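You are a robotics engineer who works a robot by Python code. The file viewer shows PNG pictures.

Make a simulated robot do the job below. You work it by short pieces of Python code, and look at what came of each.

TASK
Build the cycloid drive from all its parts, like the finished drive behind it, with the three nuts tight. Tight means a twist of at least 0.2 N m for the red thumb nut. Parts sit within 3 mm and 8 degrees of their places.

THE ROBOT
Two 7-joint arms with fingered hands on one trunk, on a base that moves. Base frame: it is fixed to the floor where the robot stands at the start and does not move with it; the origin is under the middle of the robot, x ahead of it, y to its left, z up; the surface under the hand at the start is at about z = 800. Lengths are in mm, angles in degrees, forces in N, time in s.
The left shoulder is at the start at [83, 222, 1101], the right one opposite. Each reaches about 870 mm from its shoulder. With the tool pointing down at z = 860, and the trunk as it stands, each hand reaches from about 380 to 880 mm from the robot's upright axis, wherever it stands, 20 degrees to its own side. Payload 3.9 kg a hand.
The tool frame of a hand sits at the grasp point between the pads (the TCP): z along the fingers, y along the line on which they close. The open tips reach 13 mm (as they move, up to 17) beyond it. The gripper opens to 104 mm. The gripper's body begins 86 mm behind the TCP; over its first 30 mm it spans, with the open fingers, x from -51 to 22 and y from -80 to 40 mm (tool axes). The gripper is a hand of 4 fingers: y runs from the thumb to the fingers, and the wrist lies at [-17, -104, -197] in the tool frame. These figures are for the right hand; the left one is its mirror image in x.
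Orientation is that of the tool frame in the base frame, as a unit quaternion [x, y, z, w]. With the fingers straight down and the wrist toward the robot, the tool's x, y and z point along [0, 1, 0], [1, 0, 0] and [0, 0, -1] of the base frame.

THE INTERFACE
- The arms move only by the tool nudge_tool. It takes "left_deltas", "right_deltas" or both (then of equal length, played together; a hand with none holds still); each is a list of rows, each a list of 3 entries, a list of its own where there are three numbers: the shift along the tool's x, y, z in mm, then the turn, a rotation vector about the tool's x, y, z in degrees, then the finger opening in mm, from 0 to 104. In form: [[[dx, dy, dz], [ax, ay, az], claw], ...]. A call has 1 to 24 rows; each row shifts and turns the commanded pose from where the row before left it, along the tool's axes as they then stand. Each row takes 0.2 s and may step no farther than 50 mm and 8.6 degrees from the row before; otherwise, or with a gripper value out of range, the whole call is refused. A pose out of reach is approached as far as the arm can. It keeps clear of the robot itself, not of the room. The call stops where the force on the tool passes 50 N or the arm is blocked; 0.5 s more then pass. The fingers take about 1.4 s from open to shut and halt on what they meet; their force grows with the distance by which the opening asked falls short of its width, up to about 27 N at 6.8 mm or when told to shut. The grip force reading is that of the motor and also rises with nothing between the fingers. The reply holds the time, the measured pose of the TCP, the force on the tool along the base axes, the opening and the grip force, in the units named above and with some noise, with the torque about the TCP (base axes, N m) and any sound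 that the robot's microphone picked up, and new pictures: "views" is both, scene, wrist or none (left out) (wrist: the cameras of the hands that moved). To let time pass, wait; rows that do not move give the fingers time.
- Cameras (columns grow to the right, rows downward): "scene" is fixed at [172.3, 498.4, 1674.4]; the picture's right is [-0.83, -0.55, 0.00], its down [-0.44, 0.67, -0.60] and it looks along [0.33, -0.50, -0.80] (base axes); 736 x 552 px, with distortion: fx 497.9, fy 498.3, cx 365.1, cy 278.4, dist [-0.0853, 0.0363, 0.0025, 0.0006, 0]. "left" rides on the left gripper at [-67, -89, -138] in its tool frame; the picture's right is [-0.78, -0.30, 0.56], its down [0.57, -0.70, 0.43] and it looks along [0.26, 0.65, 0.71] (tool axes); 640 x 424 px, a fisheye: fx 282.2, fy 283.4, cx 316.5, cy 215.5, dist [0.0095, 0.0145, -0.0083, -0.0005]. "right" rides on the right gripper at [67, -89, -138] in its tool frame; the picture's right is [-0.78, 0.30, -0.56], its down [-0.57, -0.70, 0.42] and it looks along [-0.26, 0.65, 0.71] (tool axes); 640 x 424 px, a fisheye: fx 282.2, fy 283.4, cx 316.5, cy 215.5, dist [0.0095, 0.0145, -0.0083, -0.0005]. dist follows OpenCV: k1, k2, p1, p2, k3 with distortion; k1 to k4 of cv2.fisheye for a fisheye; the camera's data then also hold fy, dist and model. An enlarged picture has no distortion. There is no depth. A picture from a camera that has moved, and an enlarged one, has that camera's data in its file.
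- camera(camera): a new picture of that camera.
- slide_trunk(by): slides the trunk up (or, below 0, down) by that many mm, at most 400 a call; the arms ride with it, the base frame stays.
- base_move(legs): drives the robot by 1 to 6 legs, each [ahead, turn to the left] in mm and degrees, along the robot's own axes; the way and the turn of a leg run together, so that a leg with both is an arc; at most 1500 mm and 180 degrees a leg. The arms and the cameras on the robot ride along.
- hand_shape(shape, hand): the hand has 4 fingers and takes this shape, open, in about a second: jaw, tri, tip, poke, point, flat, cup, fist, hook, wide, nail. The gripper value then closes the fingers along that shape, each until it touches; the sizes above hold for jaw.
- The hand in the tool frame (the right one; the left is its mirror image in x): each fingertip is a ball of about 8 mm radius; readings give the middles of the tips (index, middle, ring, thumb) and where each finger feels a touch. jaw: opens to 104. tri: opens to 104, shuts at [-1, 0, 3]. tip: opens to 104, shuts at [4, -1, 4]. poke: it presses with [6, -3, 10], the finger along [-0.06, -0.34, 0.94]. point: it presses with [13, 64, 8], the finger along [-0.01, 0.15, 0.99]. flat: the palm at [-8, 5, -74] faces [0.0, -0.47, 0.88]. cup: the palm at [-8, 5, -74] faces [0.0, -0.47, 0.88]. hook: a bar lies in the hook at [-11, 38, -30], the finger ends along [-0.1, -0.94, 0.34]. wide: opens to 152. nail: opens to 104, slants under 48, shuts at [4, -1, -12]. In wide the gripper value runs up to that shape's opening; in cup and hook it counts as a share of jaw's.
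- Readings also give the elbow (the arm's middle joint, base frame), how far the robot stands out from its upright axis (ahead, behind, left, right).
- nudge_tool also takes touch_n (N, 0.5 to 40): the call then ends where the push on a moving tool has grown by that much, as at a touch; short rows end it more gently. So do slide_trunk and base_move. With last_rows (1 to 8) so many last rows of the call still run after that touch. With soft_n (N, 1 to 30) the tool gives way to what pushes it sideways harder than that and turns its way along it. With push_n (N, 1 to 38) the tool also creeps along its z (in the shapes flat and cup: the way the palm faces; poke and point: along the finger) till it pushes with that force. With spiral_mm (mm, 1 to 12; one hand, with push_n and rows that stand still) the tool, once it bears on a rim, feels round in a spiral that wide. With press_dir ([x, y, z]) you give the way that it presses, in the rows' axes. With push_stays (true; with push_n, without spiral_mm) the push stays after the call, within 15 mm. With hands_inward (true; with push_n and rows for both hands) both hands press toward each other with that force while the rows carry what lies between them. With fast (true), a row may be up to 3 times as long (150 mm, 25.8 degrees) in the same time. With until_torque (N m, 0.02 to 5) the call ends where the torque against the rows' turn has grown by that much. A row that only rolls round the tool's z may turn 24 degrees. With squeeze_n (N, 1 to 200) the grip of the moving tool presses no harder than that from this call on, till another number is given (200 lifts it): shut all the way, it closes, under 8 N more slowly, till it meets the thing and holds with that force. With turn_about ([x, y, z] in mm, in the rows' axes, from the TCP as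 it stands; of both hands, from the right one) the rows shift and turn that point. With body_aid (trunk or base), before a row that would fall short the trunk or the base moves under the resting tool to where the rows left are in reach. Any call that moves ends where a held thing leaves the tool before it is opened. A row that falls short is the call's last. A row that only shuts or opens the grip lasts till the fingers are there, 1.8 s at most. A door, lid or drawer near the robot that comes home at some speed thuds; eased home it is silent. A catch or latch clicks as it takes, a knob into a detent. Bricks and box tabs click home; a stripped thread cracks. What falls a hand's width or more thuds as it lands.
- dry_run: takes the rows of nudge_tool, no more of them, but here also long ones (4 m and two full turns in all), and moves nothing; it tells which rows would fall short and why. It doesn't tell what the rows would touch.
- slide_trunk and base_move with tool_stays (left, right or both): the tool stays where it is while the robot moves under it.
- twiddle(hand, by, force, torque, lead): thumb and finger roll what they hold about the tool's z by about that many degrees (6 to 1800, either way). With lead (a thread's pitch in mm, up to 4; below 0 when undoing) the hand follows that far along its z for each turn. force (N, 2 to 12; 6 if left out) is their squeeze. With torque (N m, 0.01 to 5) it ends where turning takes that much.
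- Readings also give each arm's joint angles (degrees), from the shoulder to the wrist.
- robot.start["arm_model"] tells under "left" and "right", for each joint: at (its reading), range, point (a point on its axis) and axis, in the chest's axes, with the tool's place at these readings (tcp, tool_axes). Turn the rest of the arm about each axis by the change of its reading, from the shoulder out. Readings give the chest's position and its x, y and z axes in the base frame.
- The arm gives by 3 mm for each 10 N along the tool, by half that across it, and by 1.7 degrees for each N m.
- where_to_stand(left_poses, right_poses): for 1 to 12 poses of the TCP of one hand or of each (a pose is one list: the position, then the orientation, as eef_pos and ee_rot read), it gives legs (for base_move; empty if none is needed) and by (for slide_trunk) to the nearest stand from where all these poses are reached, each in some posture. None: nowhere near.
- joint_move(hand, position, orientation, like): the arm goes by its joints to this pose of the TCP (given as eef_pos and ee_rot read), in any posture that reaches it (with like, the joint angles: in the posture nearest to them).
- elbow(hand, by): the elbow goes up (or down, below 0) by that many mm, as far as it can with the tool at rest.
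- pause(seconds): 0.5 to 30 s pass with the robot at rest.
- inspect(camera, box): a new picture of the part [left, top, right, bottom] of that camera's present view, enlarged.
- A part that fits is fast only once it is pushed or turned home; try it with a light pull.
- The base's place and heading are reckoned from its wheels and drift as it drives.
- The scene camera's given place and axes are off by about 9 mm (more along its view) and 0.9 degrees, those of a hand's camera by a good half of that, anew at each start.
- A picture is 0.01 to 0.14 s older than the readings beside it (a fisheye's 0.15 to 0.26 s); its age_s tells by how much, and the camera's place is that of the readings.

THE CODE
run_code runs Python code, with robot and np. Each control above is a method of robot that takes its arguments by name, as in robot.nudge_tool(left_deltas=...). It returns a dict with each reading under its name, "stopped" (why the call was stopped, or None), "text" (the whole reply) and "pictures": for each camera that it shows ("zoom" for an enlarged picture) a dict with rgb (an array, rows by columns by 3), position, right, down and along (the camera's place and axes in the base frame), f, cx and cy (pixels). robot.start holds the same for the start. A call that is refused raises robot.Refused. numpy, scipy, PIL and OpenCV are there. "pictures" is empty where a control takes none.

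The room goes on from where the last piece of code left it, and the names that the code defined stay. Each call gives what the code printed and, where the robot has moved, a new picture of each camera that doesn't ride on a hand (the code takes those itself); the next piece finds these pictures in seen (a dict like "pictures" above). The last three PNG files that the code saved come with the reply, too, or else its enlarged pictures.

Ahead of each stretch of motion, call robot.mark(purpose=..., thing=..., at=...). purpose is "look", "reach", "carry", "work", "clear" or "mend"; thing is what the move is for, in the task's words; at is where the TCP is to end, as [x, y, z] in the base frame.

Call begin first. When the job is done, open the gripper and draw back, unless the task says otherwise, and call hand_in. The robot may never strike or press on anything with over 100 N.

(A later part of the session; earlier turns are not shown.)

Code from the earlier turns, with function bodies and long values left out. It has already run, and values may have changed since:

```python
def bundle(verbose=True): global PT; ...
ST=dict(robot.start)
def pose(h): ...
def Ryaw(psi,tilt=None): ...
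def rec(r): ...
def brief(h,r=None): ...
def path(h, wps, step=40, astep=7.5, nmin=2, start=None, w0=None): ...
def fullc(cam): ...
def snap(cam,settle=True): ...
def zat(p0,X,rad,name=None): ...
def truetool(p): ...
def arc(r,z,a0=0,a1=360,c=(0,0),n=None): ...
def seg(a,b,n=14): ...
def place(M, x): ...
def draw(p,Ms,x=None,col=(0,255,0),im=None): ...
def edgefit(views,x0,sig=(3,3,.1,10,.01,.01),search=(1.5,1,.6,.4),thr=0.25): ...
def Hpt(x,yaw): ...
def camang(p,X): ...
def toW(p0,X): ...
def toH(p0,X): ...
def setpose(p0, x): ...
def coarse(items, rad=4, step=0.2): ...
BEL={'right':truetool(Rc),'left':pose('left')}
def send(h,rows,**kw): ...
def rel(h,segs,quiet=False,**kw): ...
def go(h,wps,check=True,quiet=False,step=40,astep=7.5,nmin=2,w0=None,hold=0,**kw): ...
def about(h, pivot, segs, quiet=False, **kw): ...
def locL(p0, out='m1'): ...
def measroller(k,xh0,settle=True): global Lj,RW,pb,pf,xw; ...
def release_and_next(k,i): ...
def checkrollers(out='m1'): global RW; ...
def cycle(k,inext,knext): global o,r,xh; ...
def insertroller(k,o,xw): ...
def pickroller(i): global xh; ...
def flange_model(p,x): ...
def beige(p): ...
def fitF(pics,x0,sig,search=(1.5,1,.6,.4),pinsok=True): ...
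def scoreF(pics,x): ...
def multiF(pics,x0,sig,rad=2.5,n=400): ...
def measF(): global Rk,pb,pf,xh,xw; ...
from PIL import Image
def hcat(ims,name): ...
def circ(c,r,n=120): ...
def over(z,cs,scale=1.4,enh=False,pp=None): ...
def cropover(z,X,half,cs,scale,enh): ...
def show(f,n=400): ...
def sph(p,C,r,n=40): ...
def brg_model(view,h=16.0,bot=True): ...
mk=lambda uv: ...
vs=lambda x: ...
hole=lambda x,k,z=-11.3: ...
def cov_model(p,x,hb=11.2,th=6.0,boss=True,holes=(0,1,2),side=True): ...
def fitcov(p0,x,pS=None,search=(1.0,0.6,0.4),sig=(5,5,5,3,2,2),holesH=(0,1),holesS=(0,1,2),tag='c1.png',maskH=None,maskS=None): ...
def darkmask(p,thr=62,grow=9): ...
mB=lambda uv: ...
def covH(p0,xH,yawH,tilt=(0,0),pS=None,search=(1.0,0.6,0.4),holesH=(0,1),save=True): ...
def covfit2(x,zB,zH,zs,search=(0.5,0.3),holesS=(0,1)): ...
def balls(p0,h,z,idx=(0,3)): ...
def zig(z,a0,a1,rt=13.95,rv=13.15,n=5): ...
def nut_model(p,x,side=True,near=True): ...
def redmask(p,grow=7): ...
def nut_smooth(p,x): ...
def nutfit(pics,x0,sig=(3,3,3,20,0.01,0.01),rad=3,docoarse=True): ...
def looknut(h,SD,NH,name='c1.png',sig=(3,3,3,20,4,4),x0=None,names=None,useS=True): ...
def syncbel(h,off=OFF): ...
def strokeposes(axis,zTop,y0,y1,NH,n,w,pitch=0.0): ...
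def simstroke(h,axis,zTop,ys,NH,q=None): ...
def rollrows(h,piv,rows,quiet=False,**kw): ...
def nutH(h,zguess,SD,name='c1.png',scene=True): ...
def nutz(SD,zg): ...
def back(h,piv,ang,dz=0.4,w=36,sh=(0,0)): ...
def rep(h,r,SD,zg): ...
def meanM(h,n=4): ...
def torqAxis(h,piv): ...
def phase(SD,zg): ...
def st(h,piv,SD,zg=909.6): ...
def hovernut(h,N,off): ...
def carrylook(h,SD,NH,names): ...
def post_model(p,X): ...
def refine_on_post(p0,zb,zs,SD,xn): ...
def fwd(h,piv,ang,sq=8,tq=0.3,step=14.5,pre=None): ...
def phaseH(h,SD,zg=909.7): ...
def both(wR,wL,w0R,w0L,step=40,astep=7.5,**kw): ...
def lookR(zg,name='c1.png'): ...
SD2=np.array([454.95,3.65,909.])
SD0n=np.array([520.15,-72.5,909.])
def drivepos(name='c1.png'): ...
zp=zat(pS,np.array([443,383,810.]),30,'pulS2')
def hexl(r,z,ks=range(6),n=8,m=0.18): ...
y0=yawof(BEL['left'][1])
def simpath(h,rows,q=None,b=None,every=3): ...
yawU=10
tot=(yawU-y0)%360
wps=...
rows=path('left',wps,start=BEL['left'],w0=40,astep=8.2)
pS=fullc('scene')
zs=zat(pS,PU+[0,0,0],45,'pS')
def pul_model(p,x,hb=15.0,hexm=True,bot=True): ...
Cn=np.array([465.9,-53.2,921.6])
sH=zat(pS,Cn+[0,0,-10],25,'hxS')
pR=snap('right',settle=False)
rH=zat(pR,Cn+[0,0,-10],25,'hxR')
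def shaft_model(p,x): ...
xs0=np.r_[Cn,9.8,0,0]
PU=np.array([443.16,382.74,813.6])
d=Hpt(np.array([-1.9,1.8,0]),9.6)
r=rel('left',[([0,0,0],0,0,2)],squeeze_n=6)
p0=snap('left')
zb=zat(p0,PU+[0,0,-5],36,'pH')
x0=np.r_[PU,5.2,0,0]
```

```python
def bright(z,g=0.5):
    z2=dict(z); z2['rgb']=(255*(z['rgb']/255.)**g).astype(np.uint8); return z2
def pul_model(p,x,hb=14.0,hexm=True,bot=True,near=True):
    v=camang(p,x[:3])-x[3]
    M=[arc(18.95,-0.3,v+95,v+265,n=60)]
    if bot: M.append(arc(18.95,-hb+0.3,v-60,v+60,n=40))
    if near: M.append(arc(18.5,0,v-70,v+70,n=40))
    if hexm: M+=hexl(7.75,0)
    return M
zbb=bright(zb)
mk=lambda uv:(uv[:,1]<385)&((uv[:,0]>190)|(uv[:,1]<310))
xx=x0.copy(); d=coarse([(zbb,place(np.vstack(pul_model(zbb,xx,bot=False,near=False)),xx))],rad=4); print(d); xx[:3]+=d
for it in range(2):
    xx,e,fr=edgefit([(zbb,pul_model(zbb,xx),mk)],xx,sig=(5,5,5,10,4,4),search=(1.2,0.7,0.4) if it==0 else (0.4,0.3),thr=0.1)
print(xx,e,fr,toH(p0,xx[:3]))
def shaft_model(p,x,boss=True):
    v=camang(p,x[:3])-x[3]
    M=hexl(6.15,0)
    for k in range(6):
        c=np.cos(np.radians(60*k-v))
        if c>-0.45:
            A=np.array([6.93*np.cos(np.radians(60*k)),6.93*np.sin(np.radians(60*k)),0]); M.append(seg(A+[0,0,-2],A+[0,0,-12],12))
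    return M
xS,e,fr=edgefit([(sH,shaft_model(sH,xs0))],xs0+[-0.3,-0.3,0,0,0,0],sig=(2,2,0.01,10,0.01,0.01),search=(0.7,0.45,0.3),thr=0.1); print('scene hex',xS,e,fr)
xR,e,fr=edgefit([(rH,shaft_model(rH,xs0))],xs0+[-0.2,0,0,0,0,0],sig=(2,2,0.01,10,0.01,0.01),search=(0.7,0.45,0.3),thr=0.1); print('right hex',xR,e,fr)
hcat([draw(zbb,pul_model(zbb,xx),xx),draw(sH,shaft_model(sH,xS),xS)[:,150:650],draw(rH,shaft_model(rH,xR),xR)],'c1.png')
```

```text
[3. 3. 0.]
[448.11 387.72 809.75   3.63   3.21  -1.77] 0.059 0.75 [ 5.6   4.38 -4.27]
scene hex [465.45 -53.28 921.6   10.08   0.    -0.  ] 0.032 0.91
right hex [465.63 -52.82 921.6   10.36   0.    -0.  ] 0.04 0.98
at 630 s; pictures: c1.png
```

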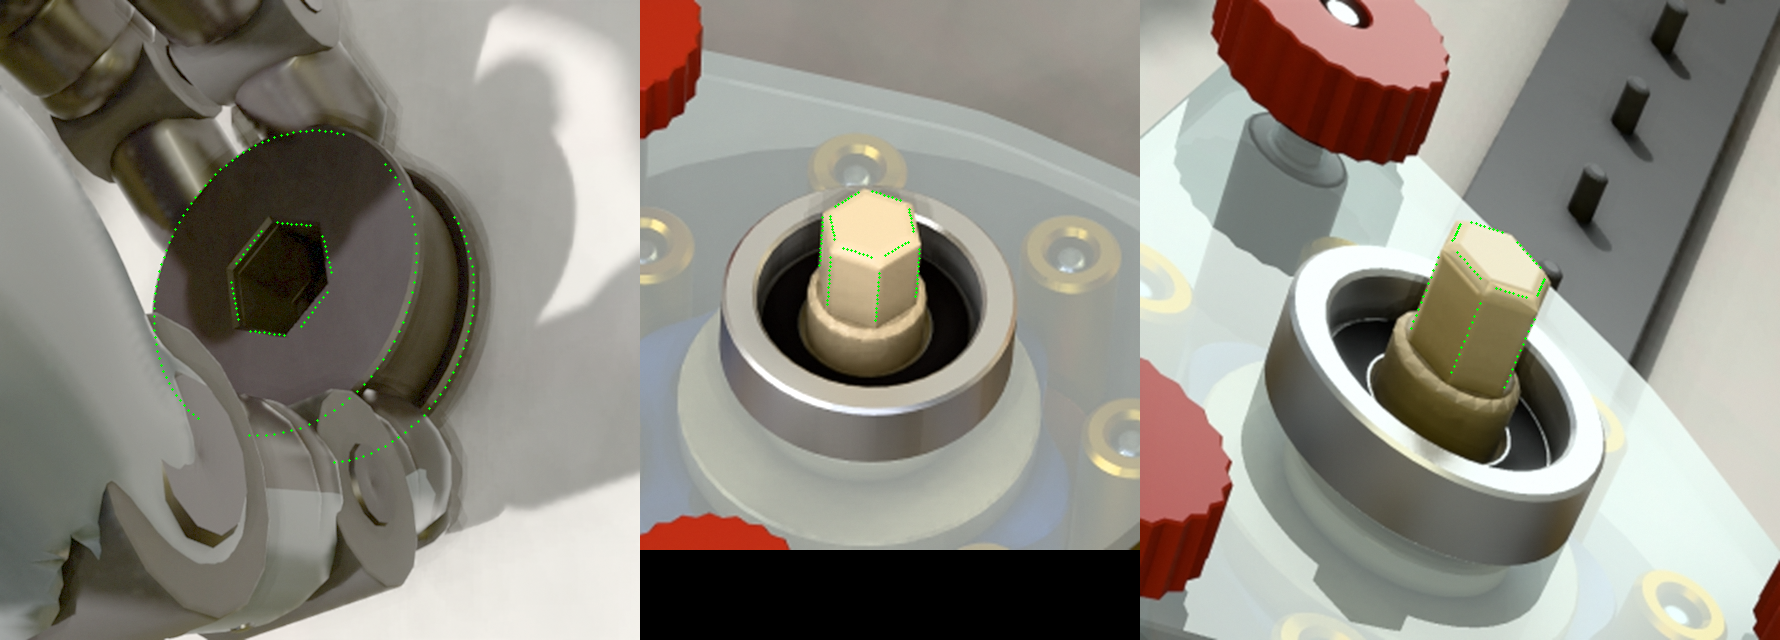

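```python
HX=np.array([465.45,-53.25,921.6]); THX=10.2
robot.mark(purpose='carry',thing='pulley',at=[465.5,-53.,921.])
yawP=9.6+(THX-5.0)-60
PH=np.array([0.3,0.5,0.5])
tgt=HX+[0,0,14+5.5]-Hpt(PH,yawP)
P0=BEL['left'][0]
r=go('left',[(P0+[2,-3,24],9,0),([490,220,915],-15,0),([477,40,948],-38,0),(tgt,yawP,0)],step=32,w0=0)
p0=snap('left')
setpose(p0,(BEL['left'][0]+pose('left')[0]-[0.8,1.5,-1.0])/2)
Xp=toW(p0,PH)[0]
zb=zat(p0,Xp+[0,0,-14],44,'pH')
pS=fullc('scene'); zs=zat(pS,Xp+[0,0,-14],40,'pS')
pR=snap('right',settle=False); setpose(pR,truetool(pR)[0]); zr=zat(pR,Xp+[0,0,-14],36,'pR')
xx=np.r_[Xp,THX,0,0]
print(ST['left_touch'],Xp)
ims=[draw(z,[circ(HX+[0,0,-15.6],19.4,80),circ(HX+[0,0,-15.6],15.83,60)],None,col=(255,255,0),im=draw(bright(z,0.6),pul_model(z,xx),xx)) for z in (zb,zs,zr)]
hcat([ims[0],ims[1][:,50:690],ims[2]],'c1.png')
```

```text
t=633.6 left pos [463.4 -52.6 941.3] yaw -45.23 z-axis [ 0.34 -0.23] w 28.8 gf 6.1 F [-0.4, 0.4, 0.7] M [-0.02, -0.01, 0.01] stop: None
   tips [[-8.9, 21.3, 4.2], [10.8, 19.7, 4.0], [29.6, -3.7, -65.0], [-0.9, -23.4, 2.1]] q [63.3, 49.1, -80.4, 126.2, 37.6, -57.8, 56.5] chest 1224.4
    {'left_touch': [[-7.3, 15.7, 2.0], [8.5, 15.9, 3.6], None, [0.3, -16.3, 0.2]], "left joints allow a turn about the tool's z of": [220.0, -120.0]}
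   belief [464.89 -53.39 940.6 ] -45.20
[[-6.1, 15.9, 2.2], [7.5, 16.0, 3.3], None, [1.4, -18.4, 0.0]] [464.3  -53.61 942.01]
at 634 s; pictures: scene, pS.png, pR.png, c1.png
```

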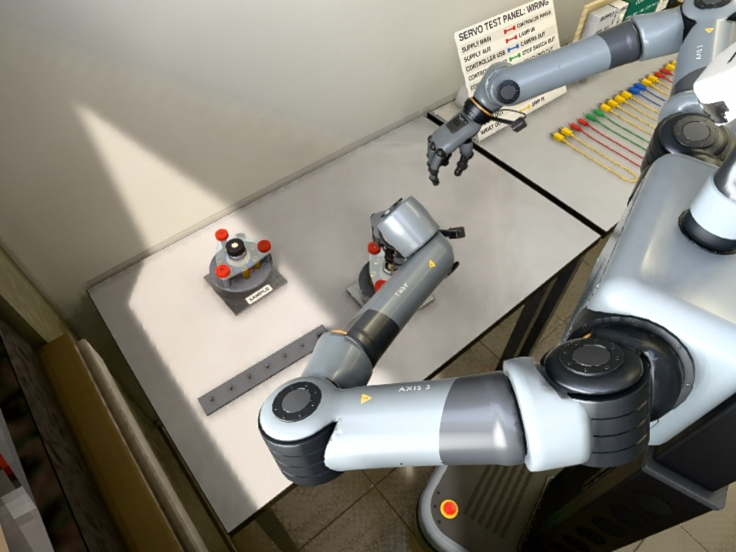

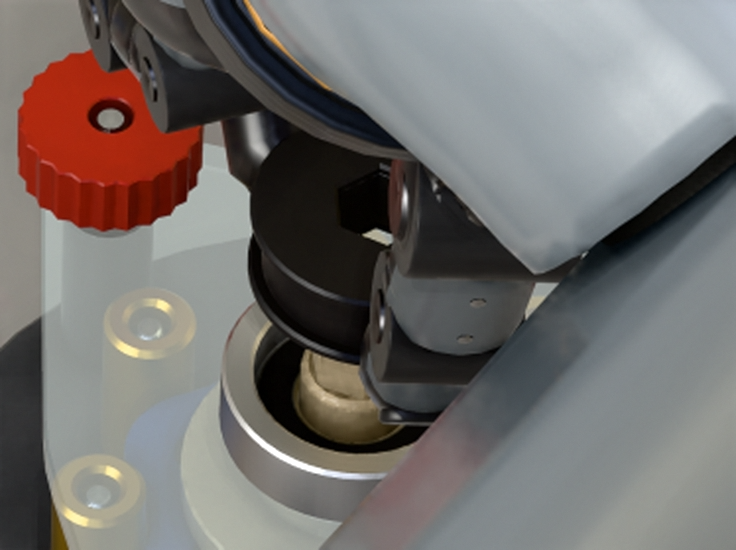

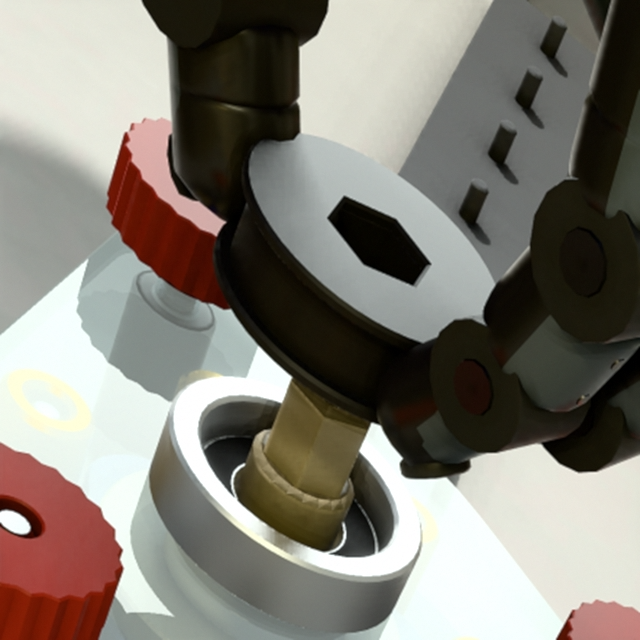

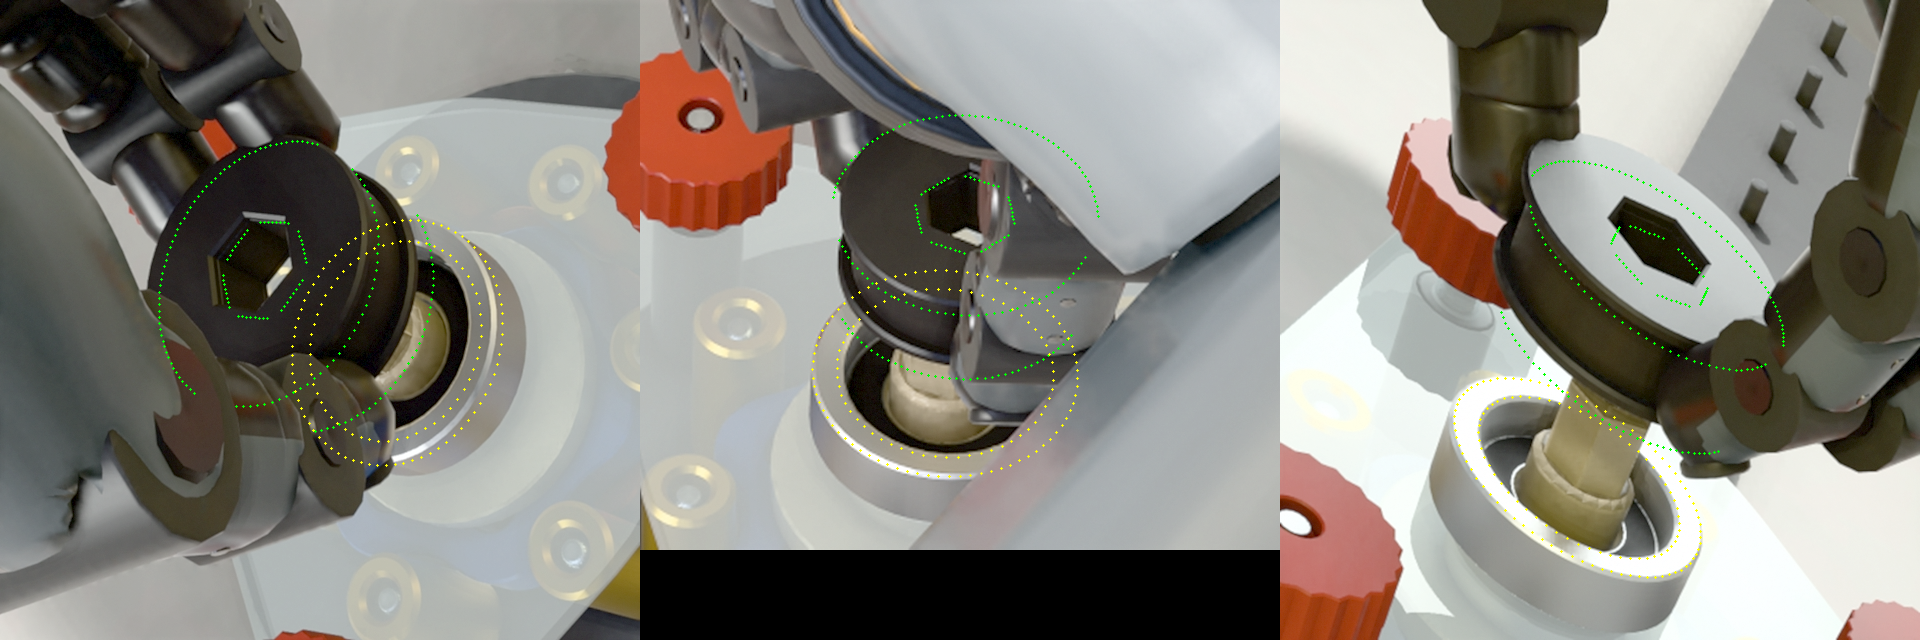

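```python
bm=lambda p,X:[arc(15.83,0,n=70),arc(19.4,0,camang(p,X)+100,camang(p,X)+260,n=40)]
B0=np.r_[HX[:2],906.,0,0,0]
xB,e,fr=edgefit([(sH,bm(sH,B0[:3]))],B0,sig=(2,2,0.01,0.01,0.01,0.01),search=(0.6,0.4,0.3),thr=0.1); print('boss scene',xB[:3],e,fr)
# right view
mR=lambda uv: uv[:,1]>400
xr,e,fr=edgefit([(zr,[arc(15.83,0,n=70),arc(19.4,0,n=70)],mR)],xB,sig=(2,2,0.01,0.01,0.01,0.01),search=(0.6,0.4,0.3),thr=0.1); print('boss right',xr[:3]-xB[:3],e,fr)
setpose(pR,truetool(pR)[0]+xB[:3]-xr[:3])
mL=lambda uv: (uv[:,0]>425)
xl,e,fr=edgefit([(zb,[arc(15.83,0,n=90),arc(19.4,0,n=90)],mL)],xB+[0.3,1.0,0,0,0,0],sig=(3,3,0.01,0.01,0.01,0.01),search=(0.9,0.5,0.3),thr=0.1); print('boss left',xl[:3]-xB[:3],e,fr)
zrb,zsb,zbb=bright(zr,0.6),bright(zs,0.5),bright(zb,0.5)
mr=lambda uv:(uv[:,0]<425)|(uv[:,1]<260)
ms=lambda uv:(uv[:,0]<358)&(uv[:,1]>150)
xx=np.r_[Xp+[0,0,2.8],THX,0,0]
def pm(p,x): 
    v=camang(p,x[:3])-x[3]
    return [arc(18.95,-0.3,v+95,v+265,n=60),arc(18.95,-13.7,v-80,v+80,n=50),arc(18.6,0,v-85,v+85,n=50)]+hexl(7.75,0)
for it in range(3):
    xx,e,fr=edgefit([(zrb,pm(zrb,xx),mr),(zsb,pm(zsb,xx),ms)],xx,sig=(3,3,3,10,4,4),search=(1.2,0.8,0.5) if it==0 else (0.5,0.3),thr=0.1)
print(xx,e,fr)
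bot=place(np.array([[0,0,-14.]]),xx)[0]; print('to hex',HX-bot)
hcat([draw(zrb,pm(zrb,xx),xx),draw(zsb,pm(zsb,xx),xx)[:,100:600],draw(zbb,[arc(15.83,0,n=90),arc(19.4,0,n=90)],xl,col=(255,255,0))],'c1.png')
```

```text
boss scene [465.31 -53.79 906.  ] 0.034 0.97
boss right [0.05 0.77 0.  ] 0.034 0.96
boss left [1.39 0.8  0.  ] 0.093 0.72
[463.12 -53.92 945.     5.66   0.99   0.92] 0.019 0.92
to hex [ 2.55  0.42 -9.4 ]
at 634 s; pictures: c1.png
```

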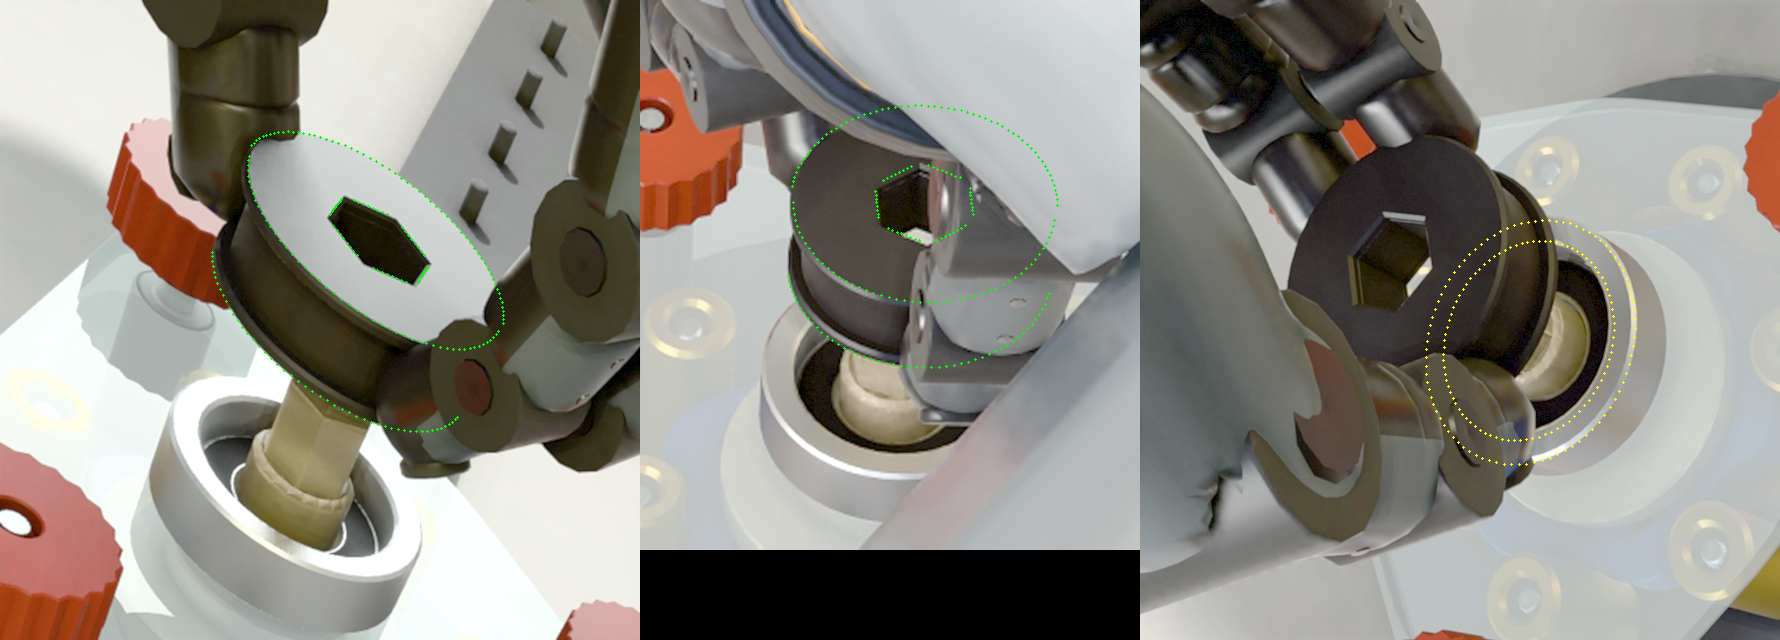

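```python
zb2=bright(zat(p0,xx[:3],24,None),0.5)
ml=lambda uv:(uv[:,1]<470)&(uv[:,0]>130)
def pm2(p,x):
    v=camang(p,x[:3])-x[3]
    return [arc(18.95,-0.3,v+95,v+265,n=60),arc(18.6,0,v-85,v+85,n=50)]+hexl(7.75,0,n=14)
xl=xx.copy(); d=coarse([(zb2,place(np.vstack(pm2(zb2,xl)),xl))],rad=3); xl[:3]+=d; print(d)
for it in range(3):
    xl,e,fr=edgefit([(zb2,pm2(zb2,xl),ml)],xl,sig=(3,3,2,10,1.5,1.5),search=(0.8,0.5) if it==0 else (0.4,0.25),thr=0.1)
print(xl,e,fr,toH(p0,xl[:3]))
hcat([draw(zb2,pm2(zb2,xl),xl)],'c1.png')
```

```text
[1.4 0.  0. ]
[466.68 -54.43 942.12   5.81   1.22  -0.73] 0.055 0.77 [2.56 1.61 0.58]
at 634 s; pictures: c1.png
```

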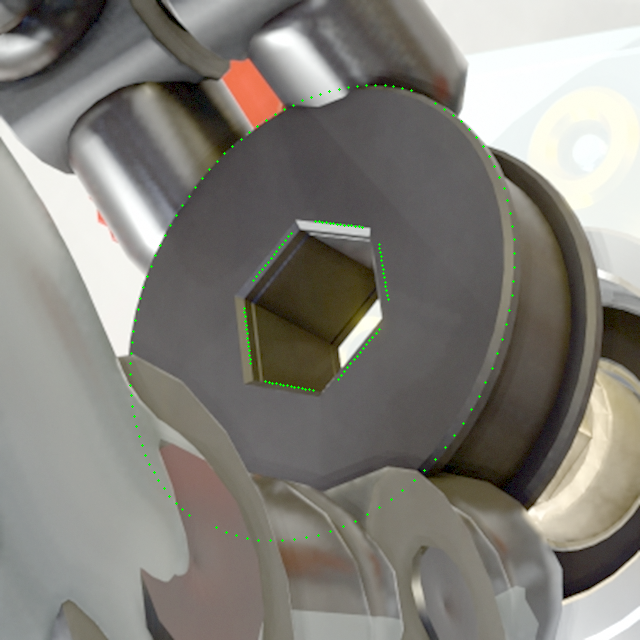

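```python
BEL['left']=(xx[:3]-Hpt(np.array([0.2,0.3,3.2]),-45.2),BEL['left'][1])
r=about('left',bot,[([2.5,0.42,-5],[-1.0,-0.9,4.45],0,3),([0,0,-20],[0,0,0],0,10)],touch_n=3)
rec(robot.pause(seconds=0.5)); print(ST['left_mean force'],ST['left_touch'])
def lookP(zg,name='c1.png'):
    X=np.r_[HX[:2],zg]
    pS=fullc('scene'); zs=zat(pS,X+[0,0,-10],36,None); zr=zat(pR,X+[0,0,-10],32,None)
    x=np.r_[X,THX,0,0]
    return zs,zr,x
zs,zr,x=lookP(921.6)
hcat([draw(bright(zr,0.7),pm(zr,x),x),draw(bright(zs,0.7),pm(zs,x),x)],'c1.png')
```

```text
t=637.5 left pos [466.2 -50.8 918.9] yaw -40.97 z-axis [ 0.99 -1.06] w 27.3 gf 6.0 F [0.0, 0.5, 1.3] M [0.01, 0.02, -0.01] stop: stopped in row 13 (left hand): the force on the tool changed by as much as was asked; the commanded pose now lies on the row's line, as far along as the tool got
   tips [[-8.3, 20.3, 3.7], [10.8, 19.7, 4.0], [29.6, -3.7, -65.0], [-0.5, -22.9, 3.1]] q [59.4, 47.3, -81.5, 124.3, 30.6, -58.3, 61.2] chest 1224.4
    {'left_touch': [[-6.6, 15.2, 1.6], [7.9, 14.5, 3.4], None, [0.9, -18.1, 1.3]], "left joints allow a turn about the tool's z of": [220.0, -110.0], 'stopped in row 13 (left hand)': "the force on the tool changed by as much as was asked; the commanded pose now lies on the row's line, as far along as the tool got"}
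[0.41, -0.16, 1.2] [[-6.9, 15.7, 2.2], [7.9, 15.2, 4.3], None, [1.2, -17.9, 1.0]]
at 638 s; pictures: scene, c1.png
```

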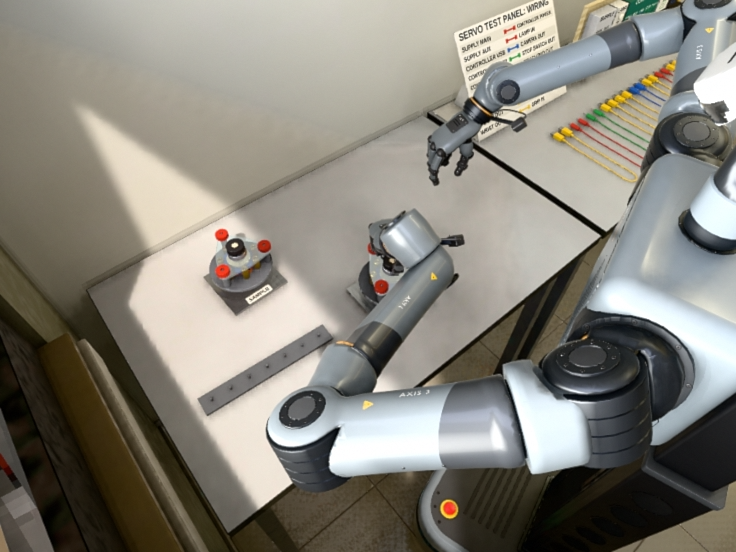

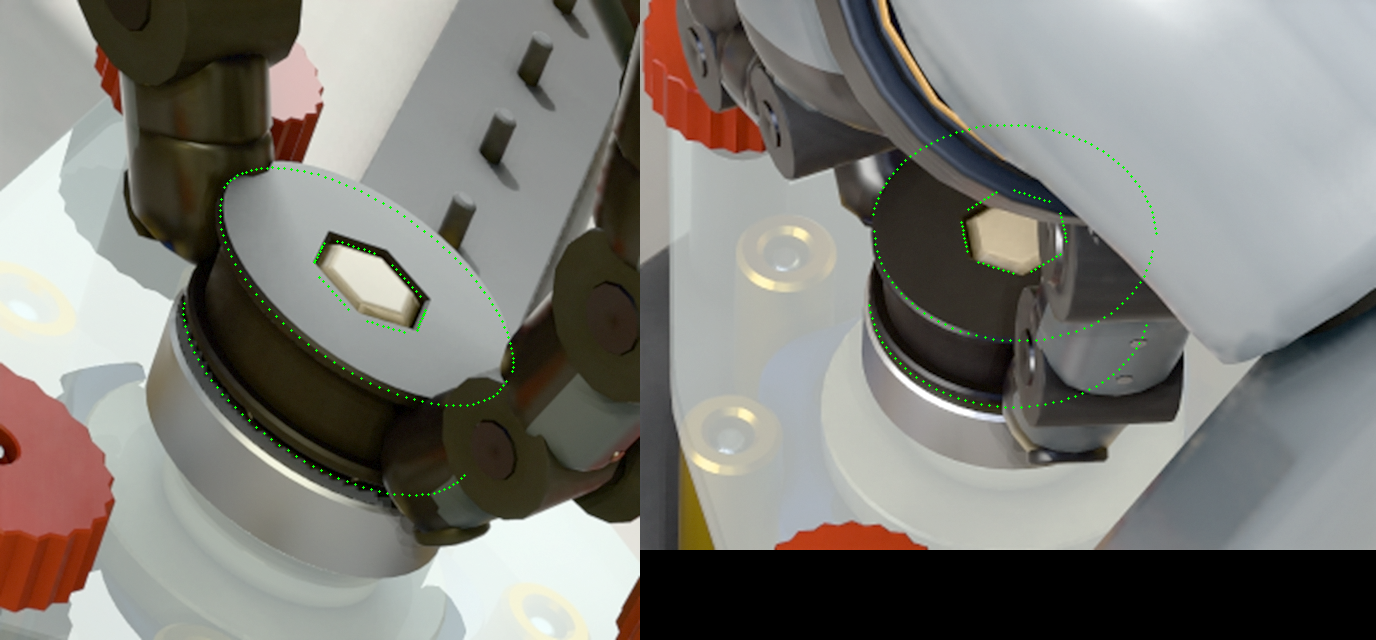

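```python
robot.mark(purpose='clear',thing='pulley',at=[480.,200.,990.])
r=rel('left',[([0,0,0],0,41,1),([0,0,14],0,41,1),([0,0,26],0,46,1)])
r=go('left',[([470,30,985],-36,60),([490,220,990],-25,70)],w0=46)
pS=snap('scene')
Cn=np.r_[HX[:2],890.]
z1=zat(pS,Cn,85,'finS'); z2=zat(pS,np.array([756.7,88.9,890.]),85,'finSample')
pR=snap('right',settle=False); setpose(pR,truetool(pR)[0])
z3=zat(pR,Cn,80,'finR')
hcat([z1['rgb'],z2['rgb']],'c1.png')
```

```text
t=639.9 left pos [466.5 -51.9 958.7] yaw -40.97 z-axis [ 0.99 -1.06] w 45.7 gf 0.1 F [0.7, -0.6, 0.1] M [-0.02, -0.01, 0.01] stop: None
   tips [[-10.1, 29.8, 4.0], [10.7, 31.6, 3.4], [29.3, -7.1, -54.4], [-1.0, -31.8, 2.7]] q [62.8, 49.2, -77.9, 127.7, 36.8, -61.4, 60.3] chest 1224.3
    {"left joints allow a turn about the tool's z of": [220.0, -110.0]}
   belief [465.11 -53.39 959.2 ] -40.75
t=641.9 left pos [489.8 220.1 990.5] yaw -25.16 z-axis [ 0.38 -0.17] w 68.7 gf 0.1 F [0.3, -0.1, 0.6] M [-0.04, -0.01, 0.01] stop: None
   tips [[-11.2, 41.5, 3.4], [10.9, 42.3, 3.8], [29.3, -7.1, -54.4], [0.1, -43.4, 2.7]] q [51.1, 99.5, -67.4, 139.7, 56.0, -39.2, 47.3] chest 1221.8
    {"left joints allow a turn about the tool's z of": [210.0, -120.0]}
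   belief [490. 220. 990.] -25.00
at 642 s; pictures: scene, finSample.png, finR.png, c1.png
```

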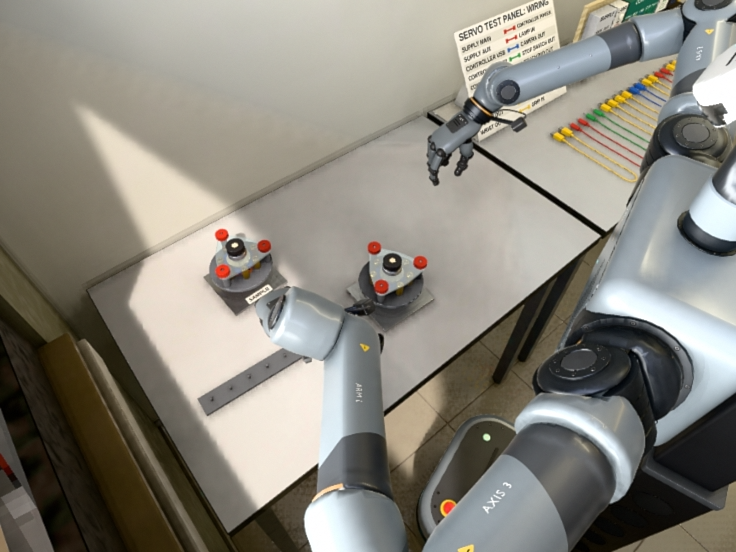

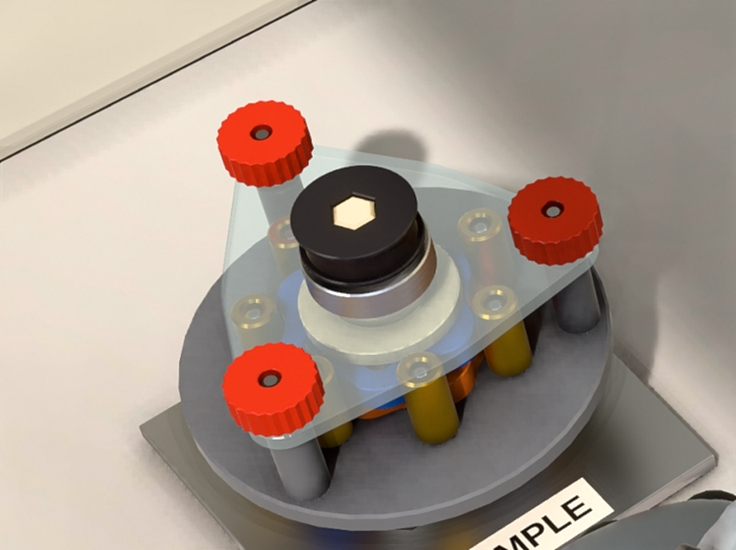

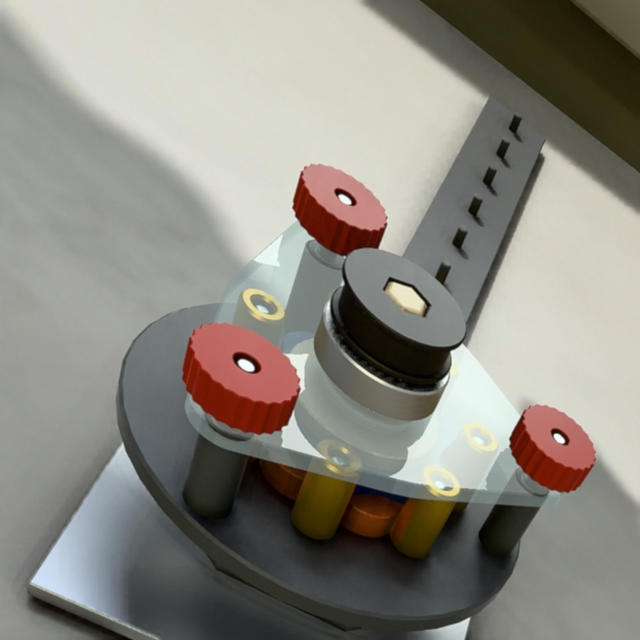

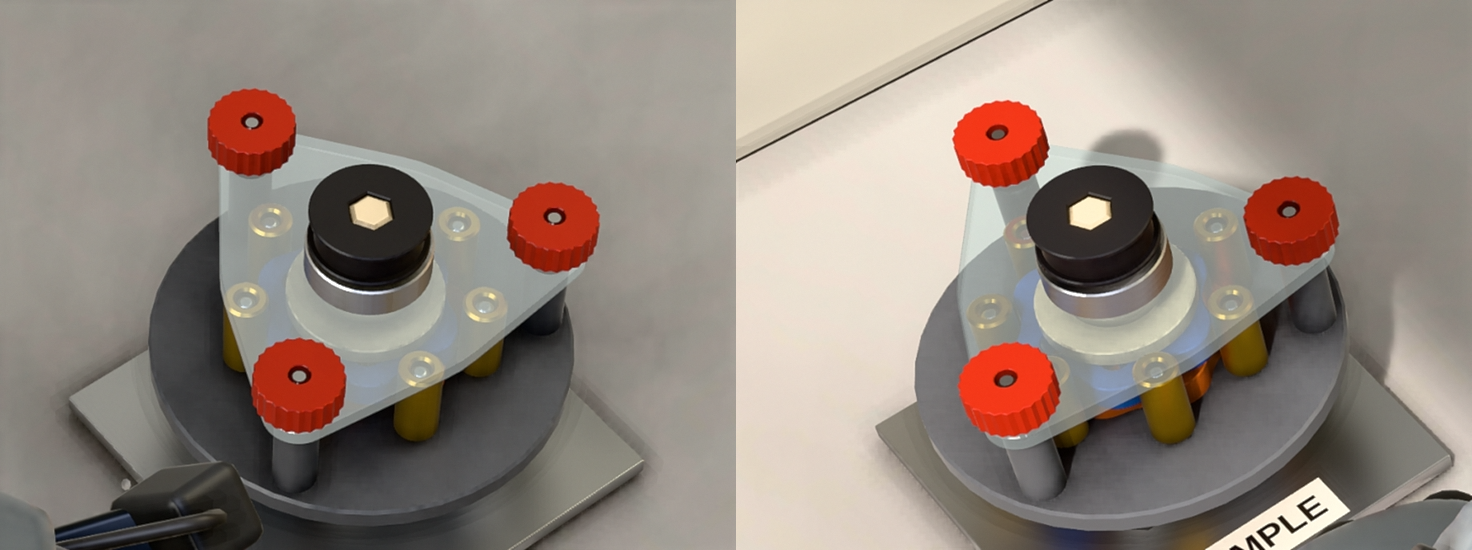

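```python
print('nuts 0,1 (right cam):',drivepos(None))
for nm,XY in (('nut0',SD0n[:2]),('nut1',np.array([421.3,-91.0])),('nut2',SD2[:2])):
    X=np.r_[XY,909.8]
    zr=zat(pR,X+[0,0,-6],28,None); zs=zat(pS,X+[0,0,-6],28,None)
    x,e,fr=nutfit([zr,zs],np.r_[X,0,0,0],sig=(3,3,3,20,0.5,0.5),rad=2); print(nm,x,round(x[3]%15,1),e,fr)
for nm in ('s1','s2','s3'):
    X=PT[nm]+[0,0,0.9]; zs=zat(pS,X+[0,0,-6],28,None)
    x,e,fr=nutfit([zs],np.r_[X,0,0,0],sig=(0.01,0.01,3,20,0.5,0.5),docoarse=False); print('sample',nm,x[:3],fr)
X=np.r_[HX[:2],922.0]
zr=bright(zat(pR,X+[0,0,-8],30,None),0.6); zs=bright(zat(pS,X+[0,0,-8],30,None),0.5)
x=np.r_[X,THX,0,0]
for it in range(2): x,e,fr=edgefit([(zr,pm(zr,x)[:1]+pm(zr,x)[2:]),(zs,pm(zs,x)[:1]+pm(zs,x)[2:])],x,sig=(2,2,3,10,2,2),search=(0.8,0.5,0.3),thr=0.1)
print('pulley',x,e,fr)
X=np.r_[PT['shex'][:2],922.0]; zq=bright(zat(pS,X+[0,0,-8],30,None),0.5); y=np.r_[X,0,0,0]
y,e,fr=edgefit([(zq,[pm(zq,y)[0],pm(zq,y)[2]])],y,sig=(0.01,0.01,3,0.01,0.01,0.01),search=(0.8,0.5,0.3),thr=0.1); print('sample pulley',y[:3],e,fr)
hcat([draw(zr,pm(zr,x),x),draw(zs,pm(zs,x),x)[:,100:640],zq['rgb'][:,100:640]],'c1.png')
Image.fromarray(pS['rgb']).resize((1472,1104),Image.LANCZOS).save('c2.png')
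```

```text
nuts 0,1 (right cam): [('stud0', [0.04, 0.13], np.float64(12.6), 1.0), ('stud1', [0.12, 0.23], np.float64(4.9), 0.99)]
nut0 [520.27 -72.54 910.19  -0.97  -0.07   0.45] 14.0 0.043 0.98
nut1 [421.46 -90.74 910.19   5.72  -0.54   0.02] 5.7 0.039 0.98
nut2 [455.     3.91 910.21   1.82  -0.4    0.23] 1.8 0.052 0.98
sample s1 [812.87  73.5  909.61] 0.84
sample s2 [715.12  48.23 909.92] 0.99
sample s3 [741.92 145.23 910.06] 0.99
pulley [465.4  -52.76 922.     9.    -0.03   0.3 ] 0.054 0.84
sample pulley [756.68  88.85 921.68] 0.078 0.67
at 642 s; pictures: c1.png, c2.png
```

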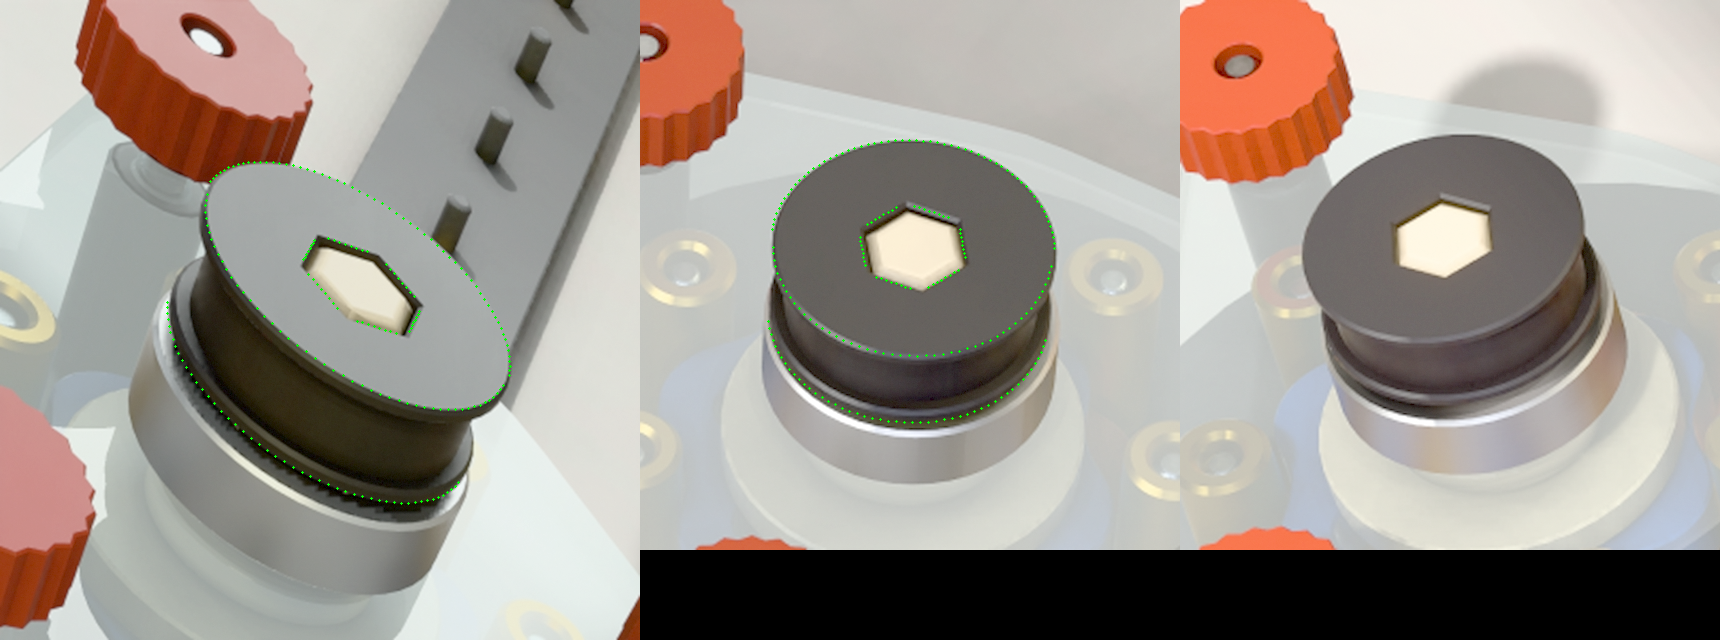

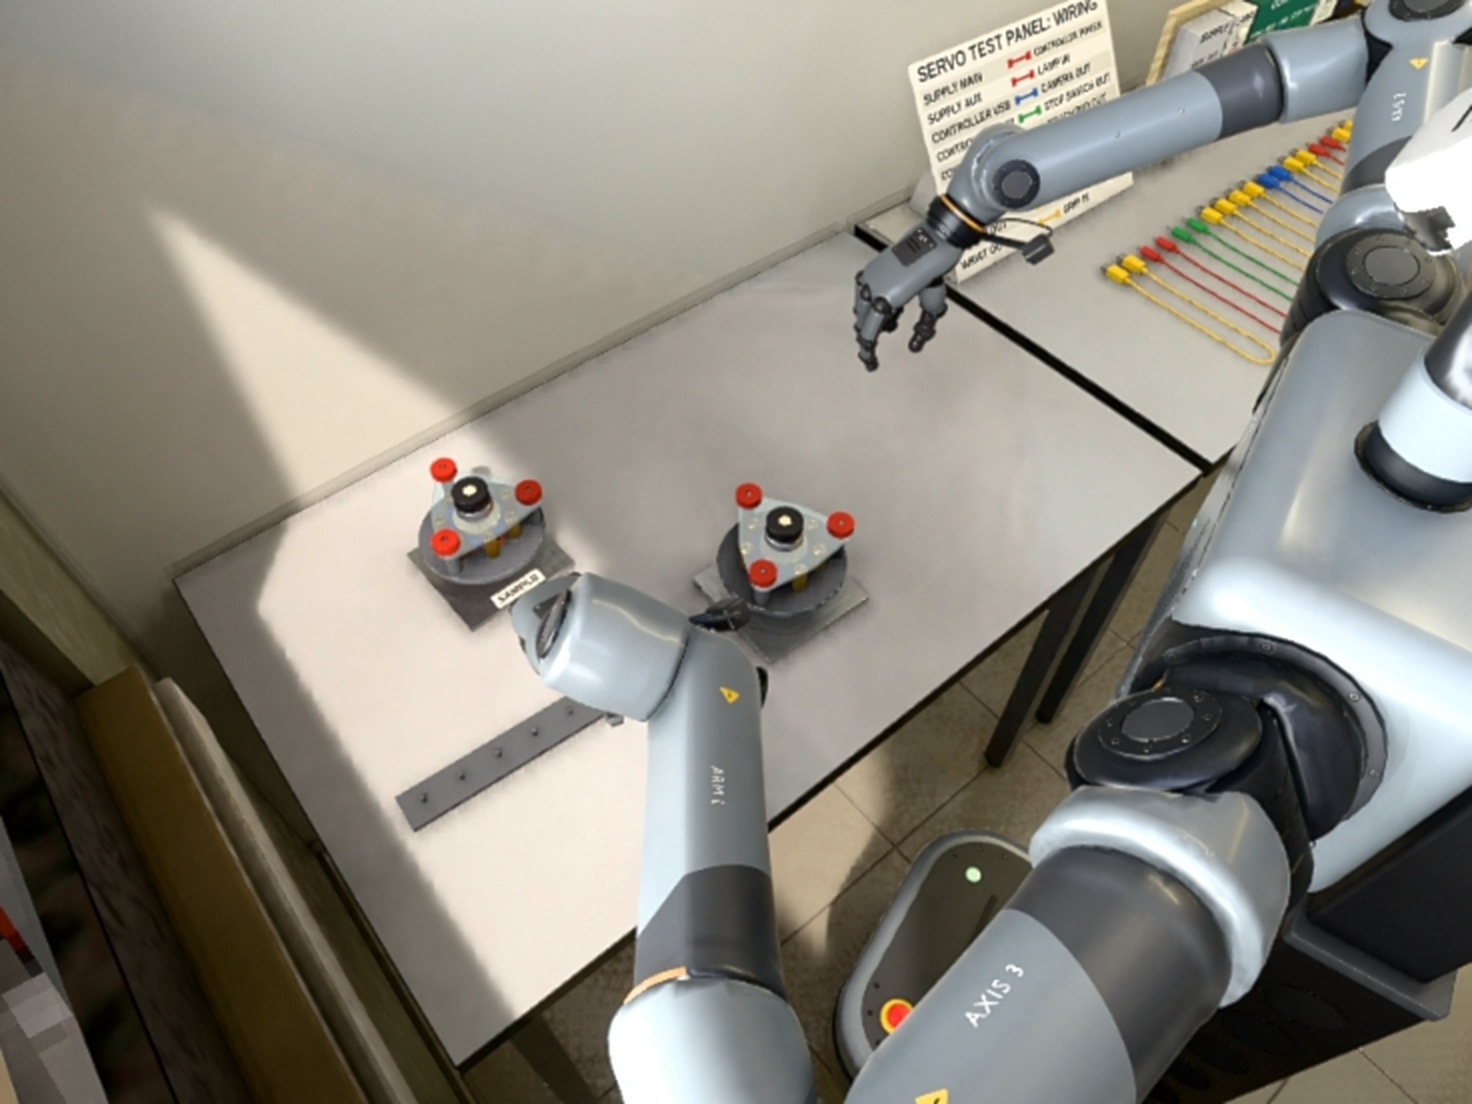

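Request:
hand_in()

```text
Handed in.
```

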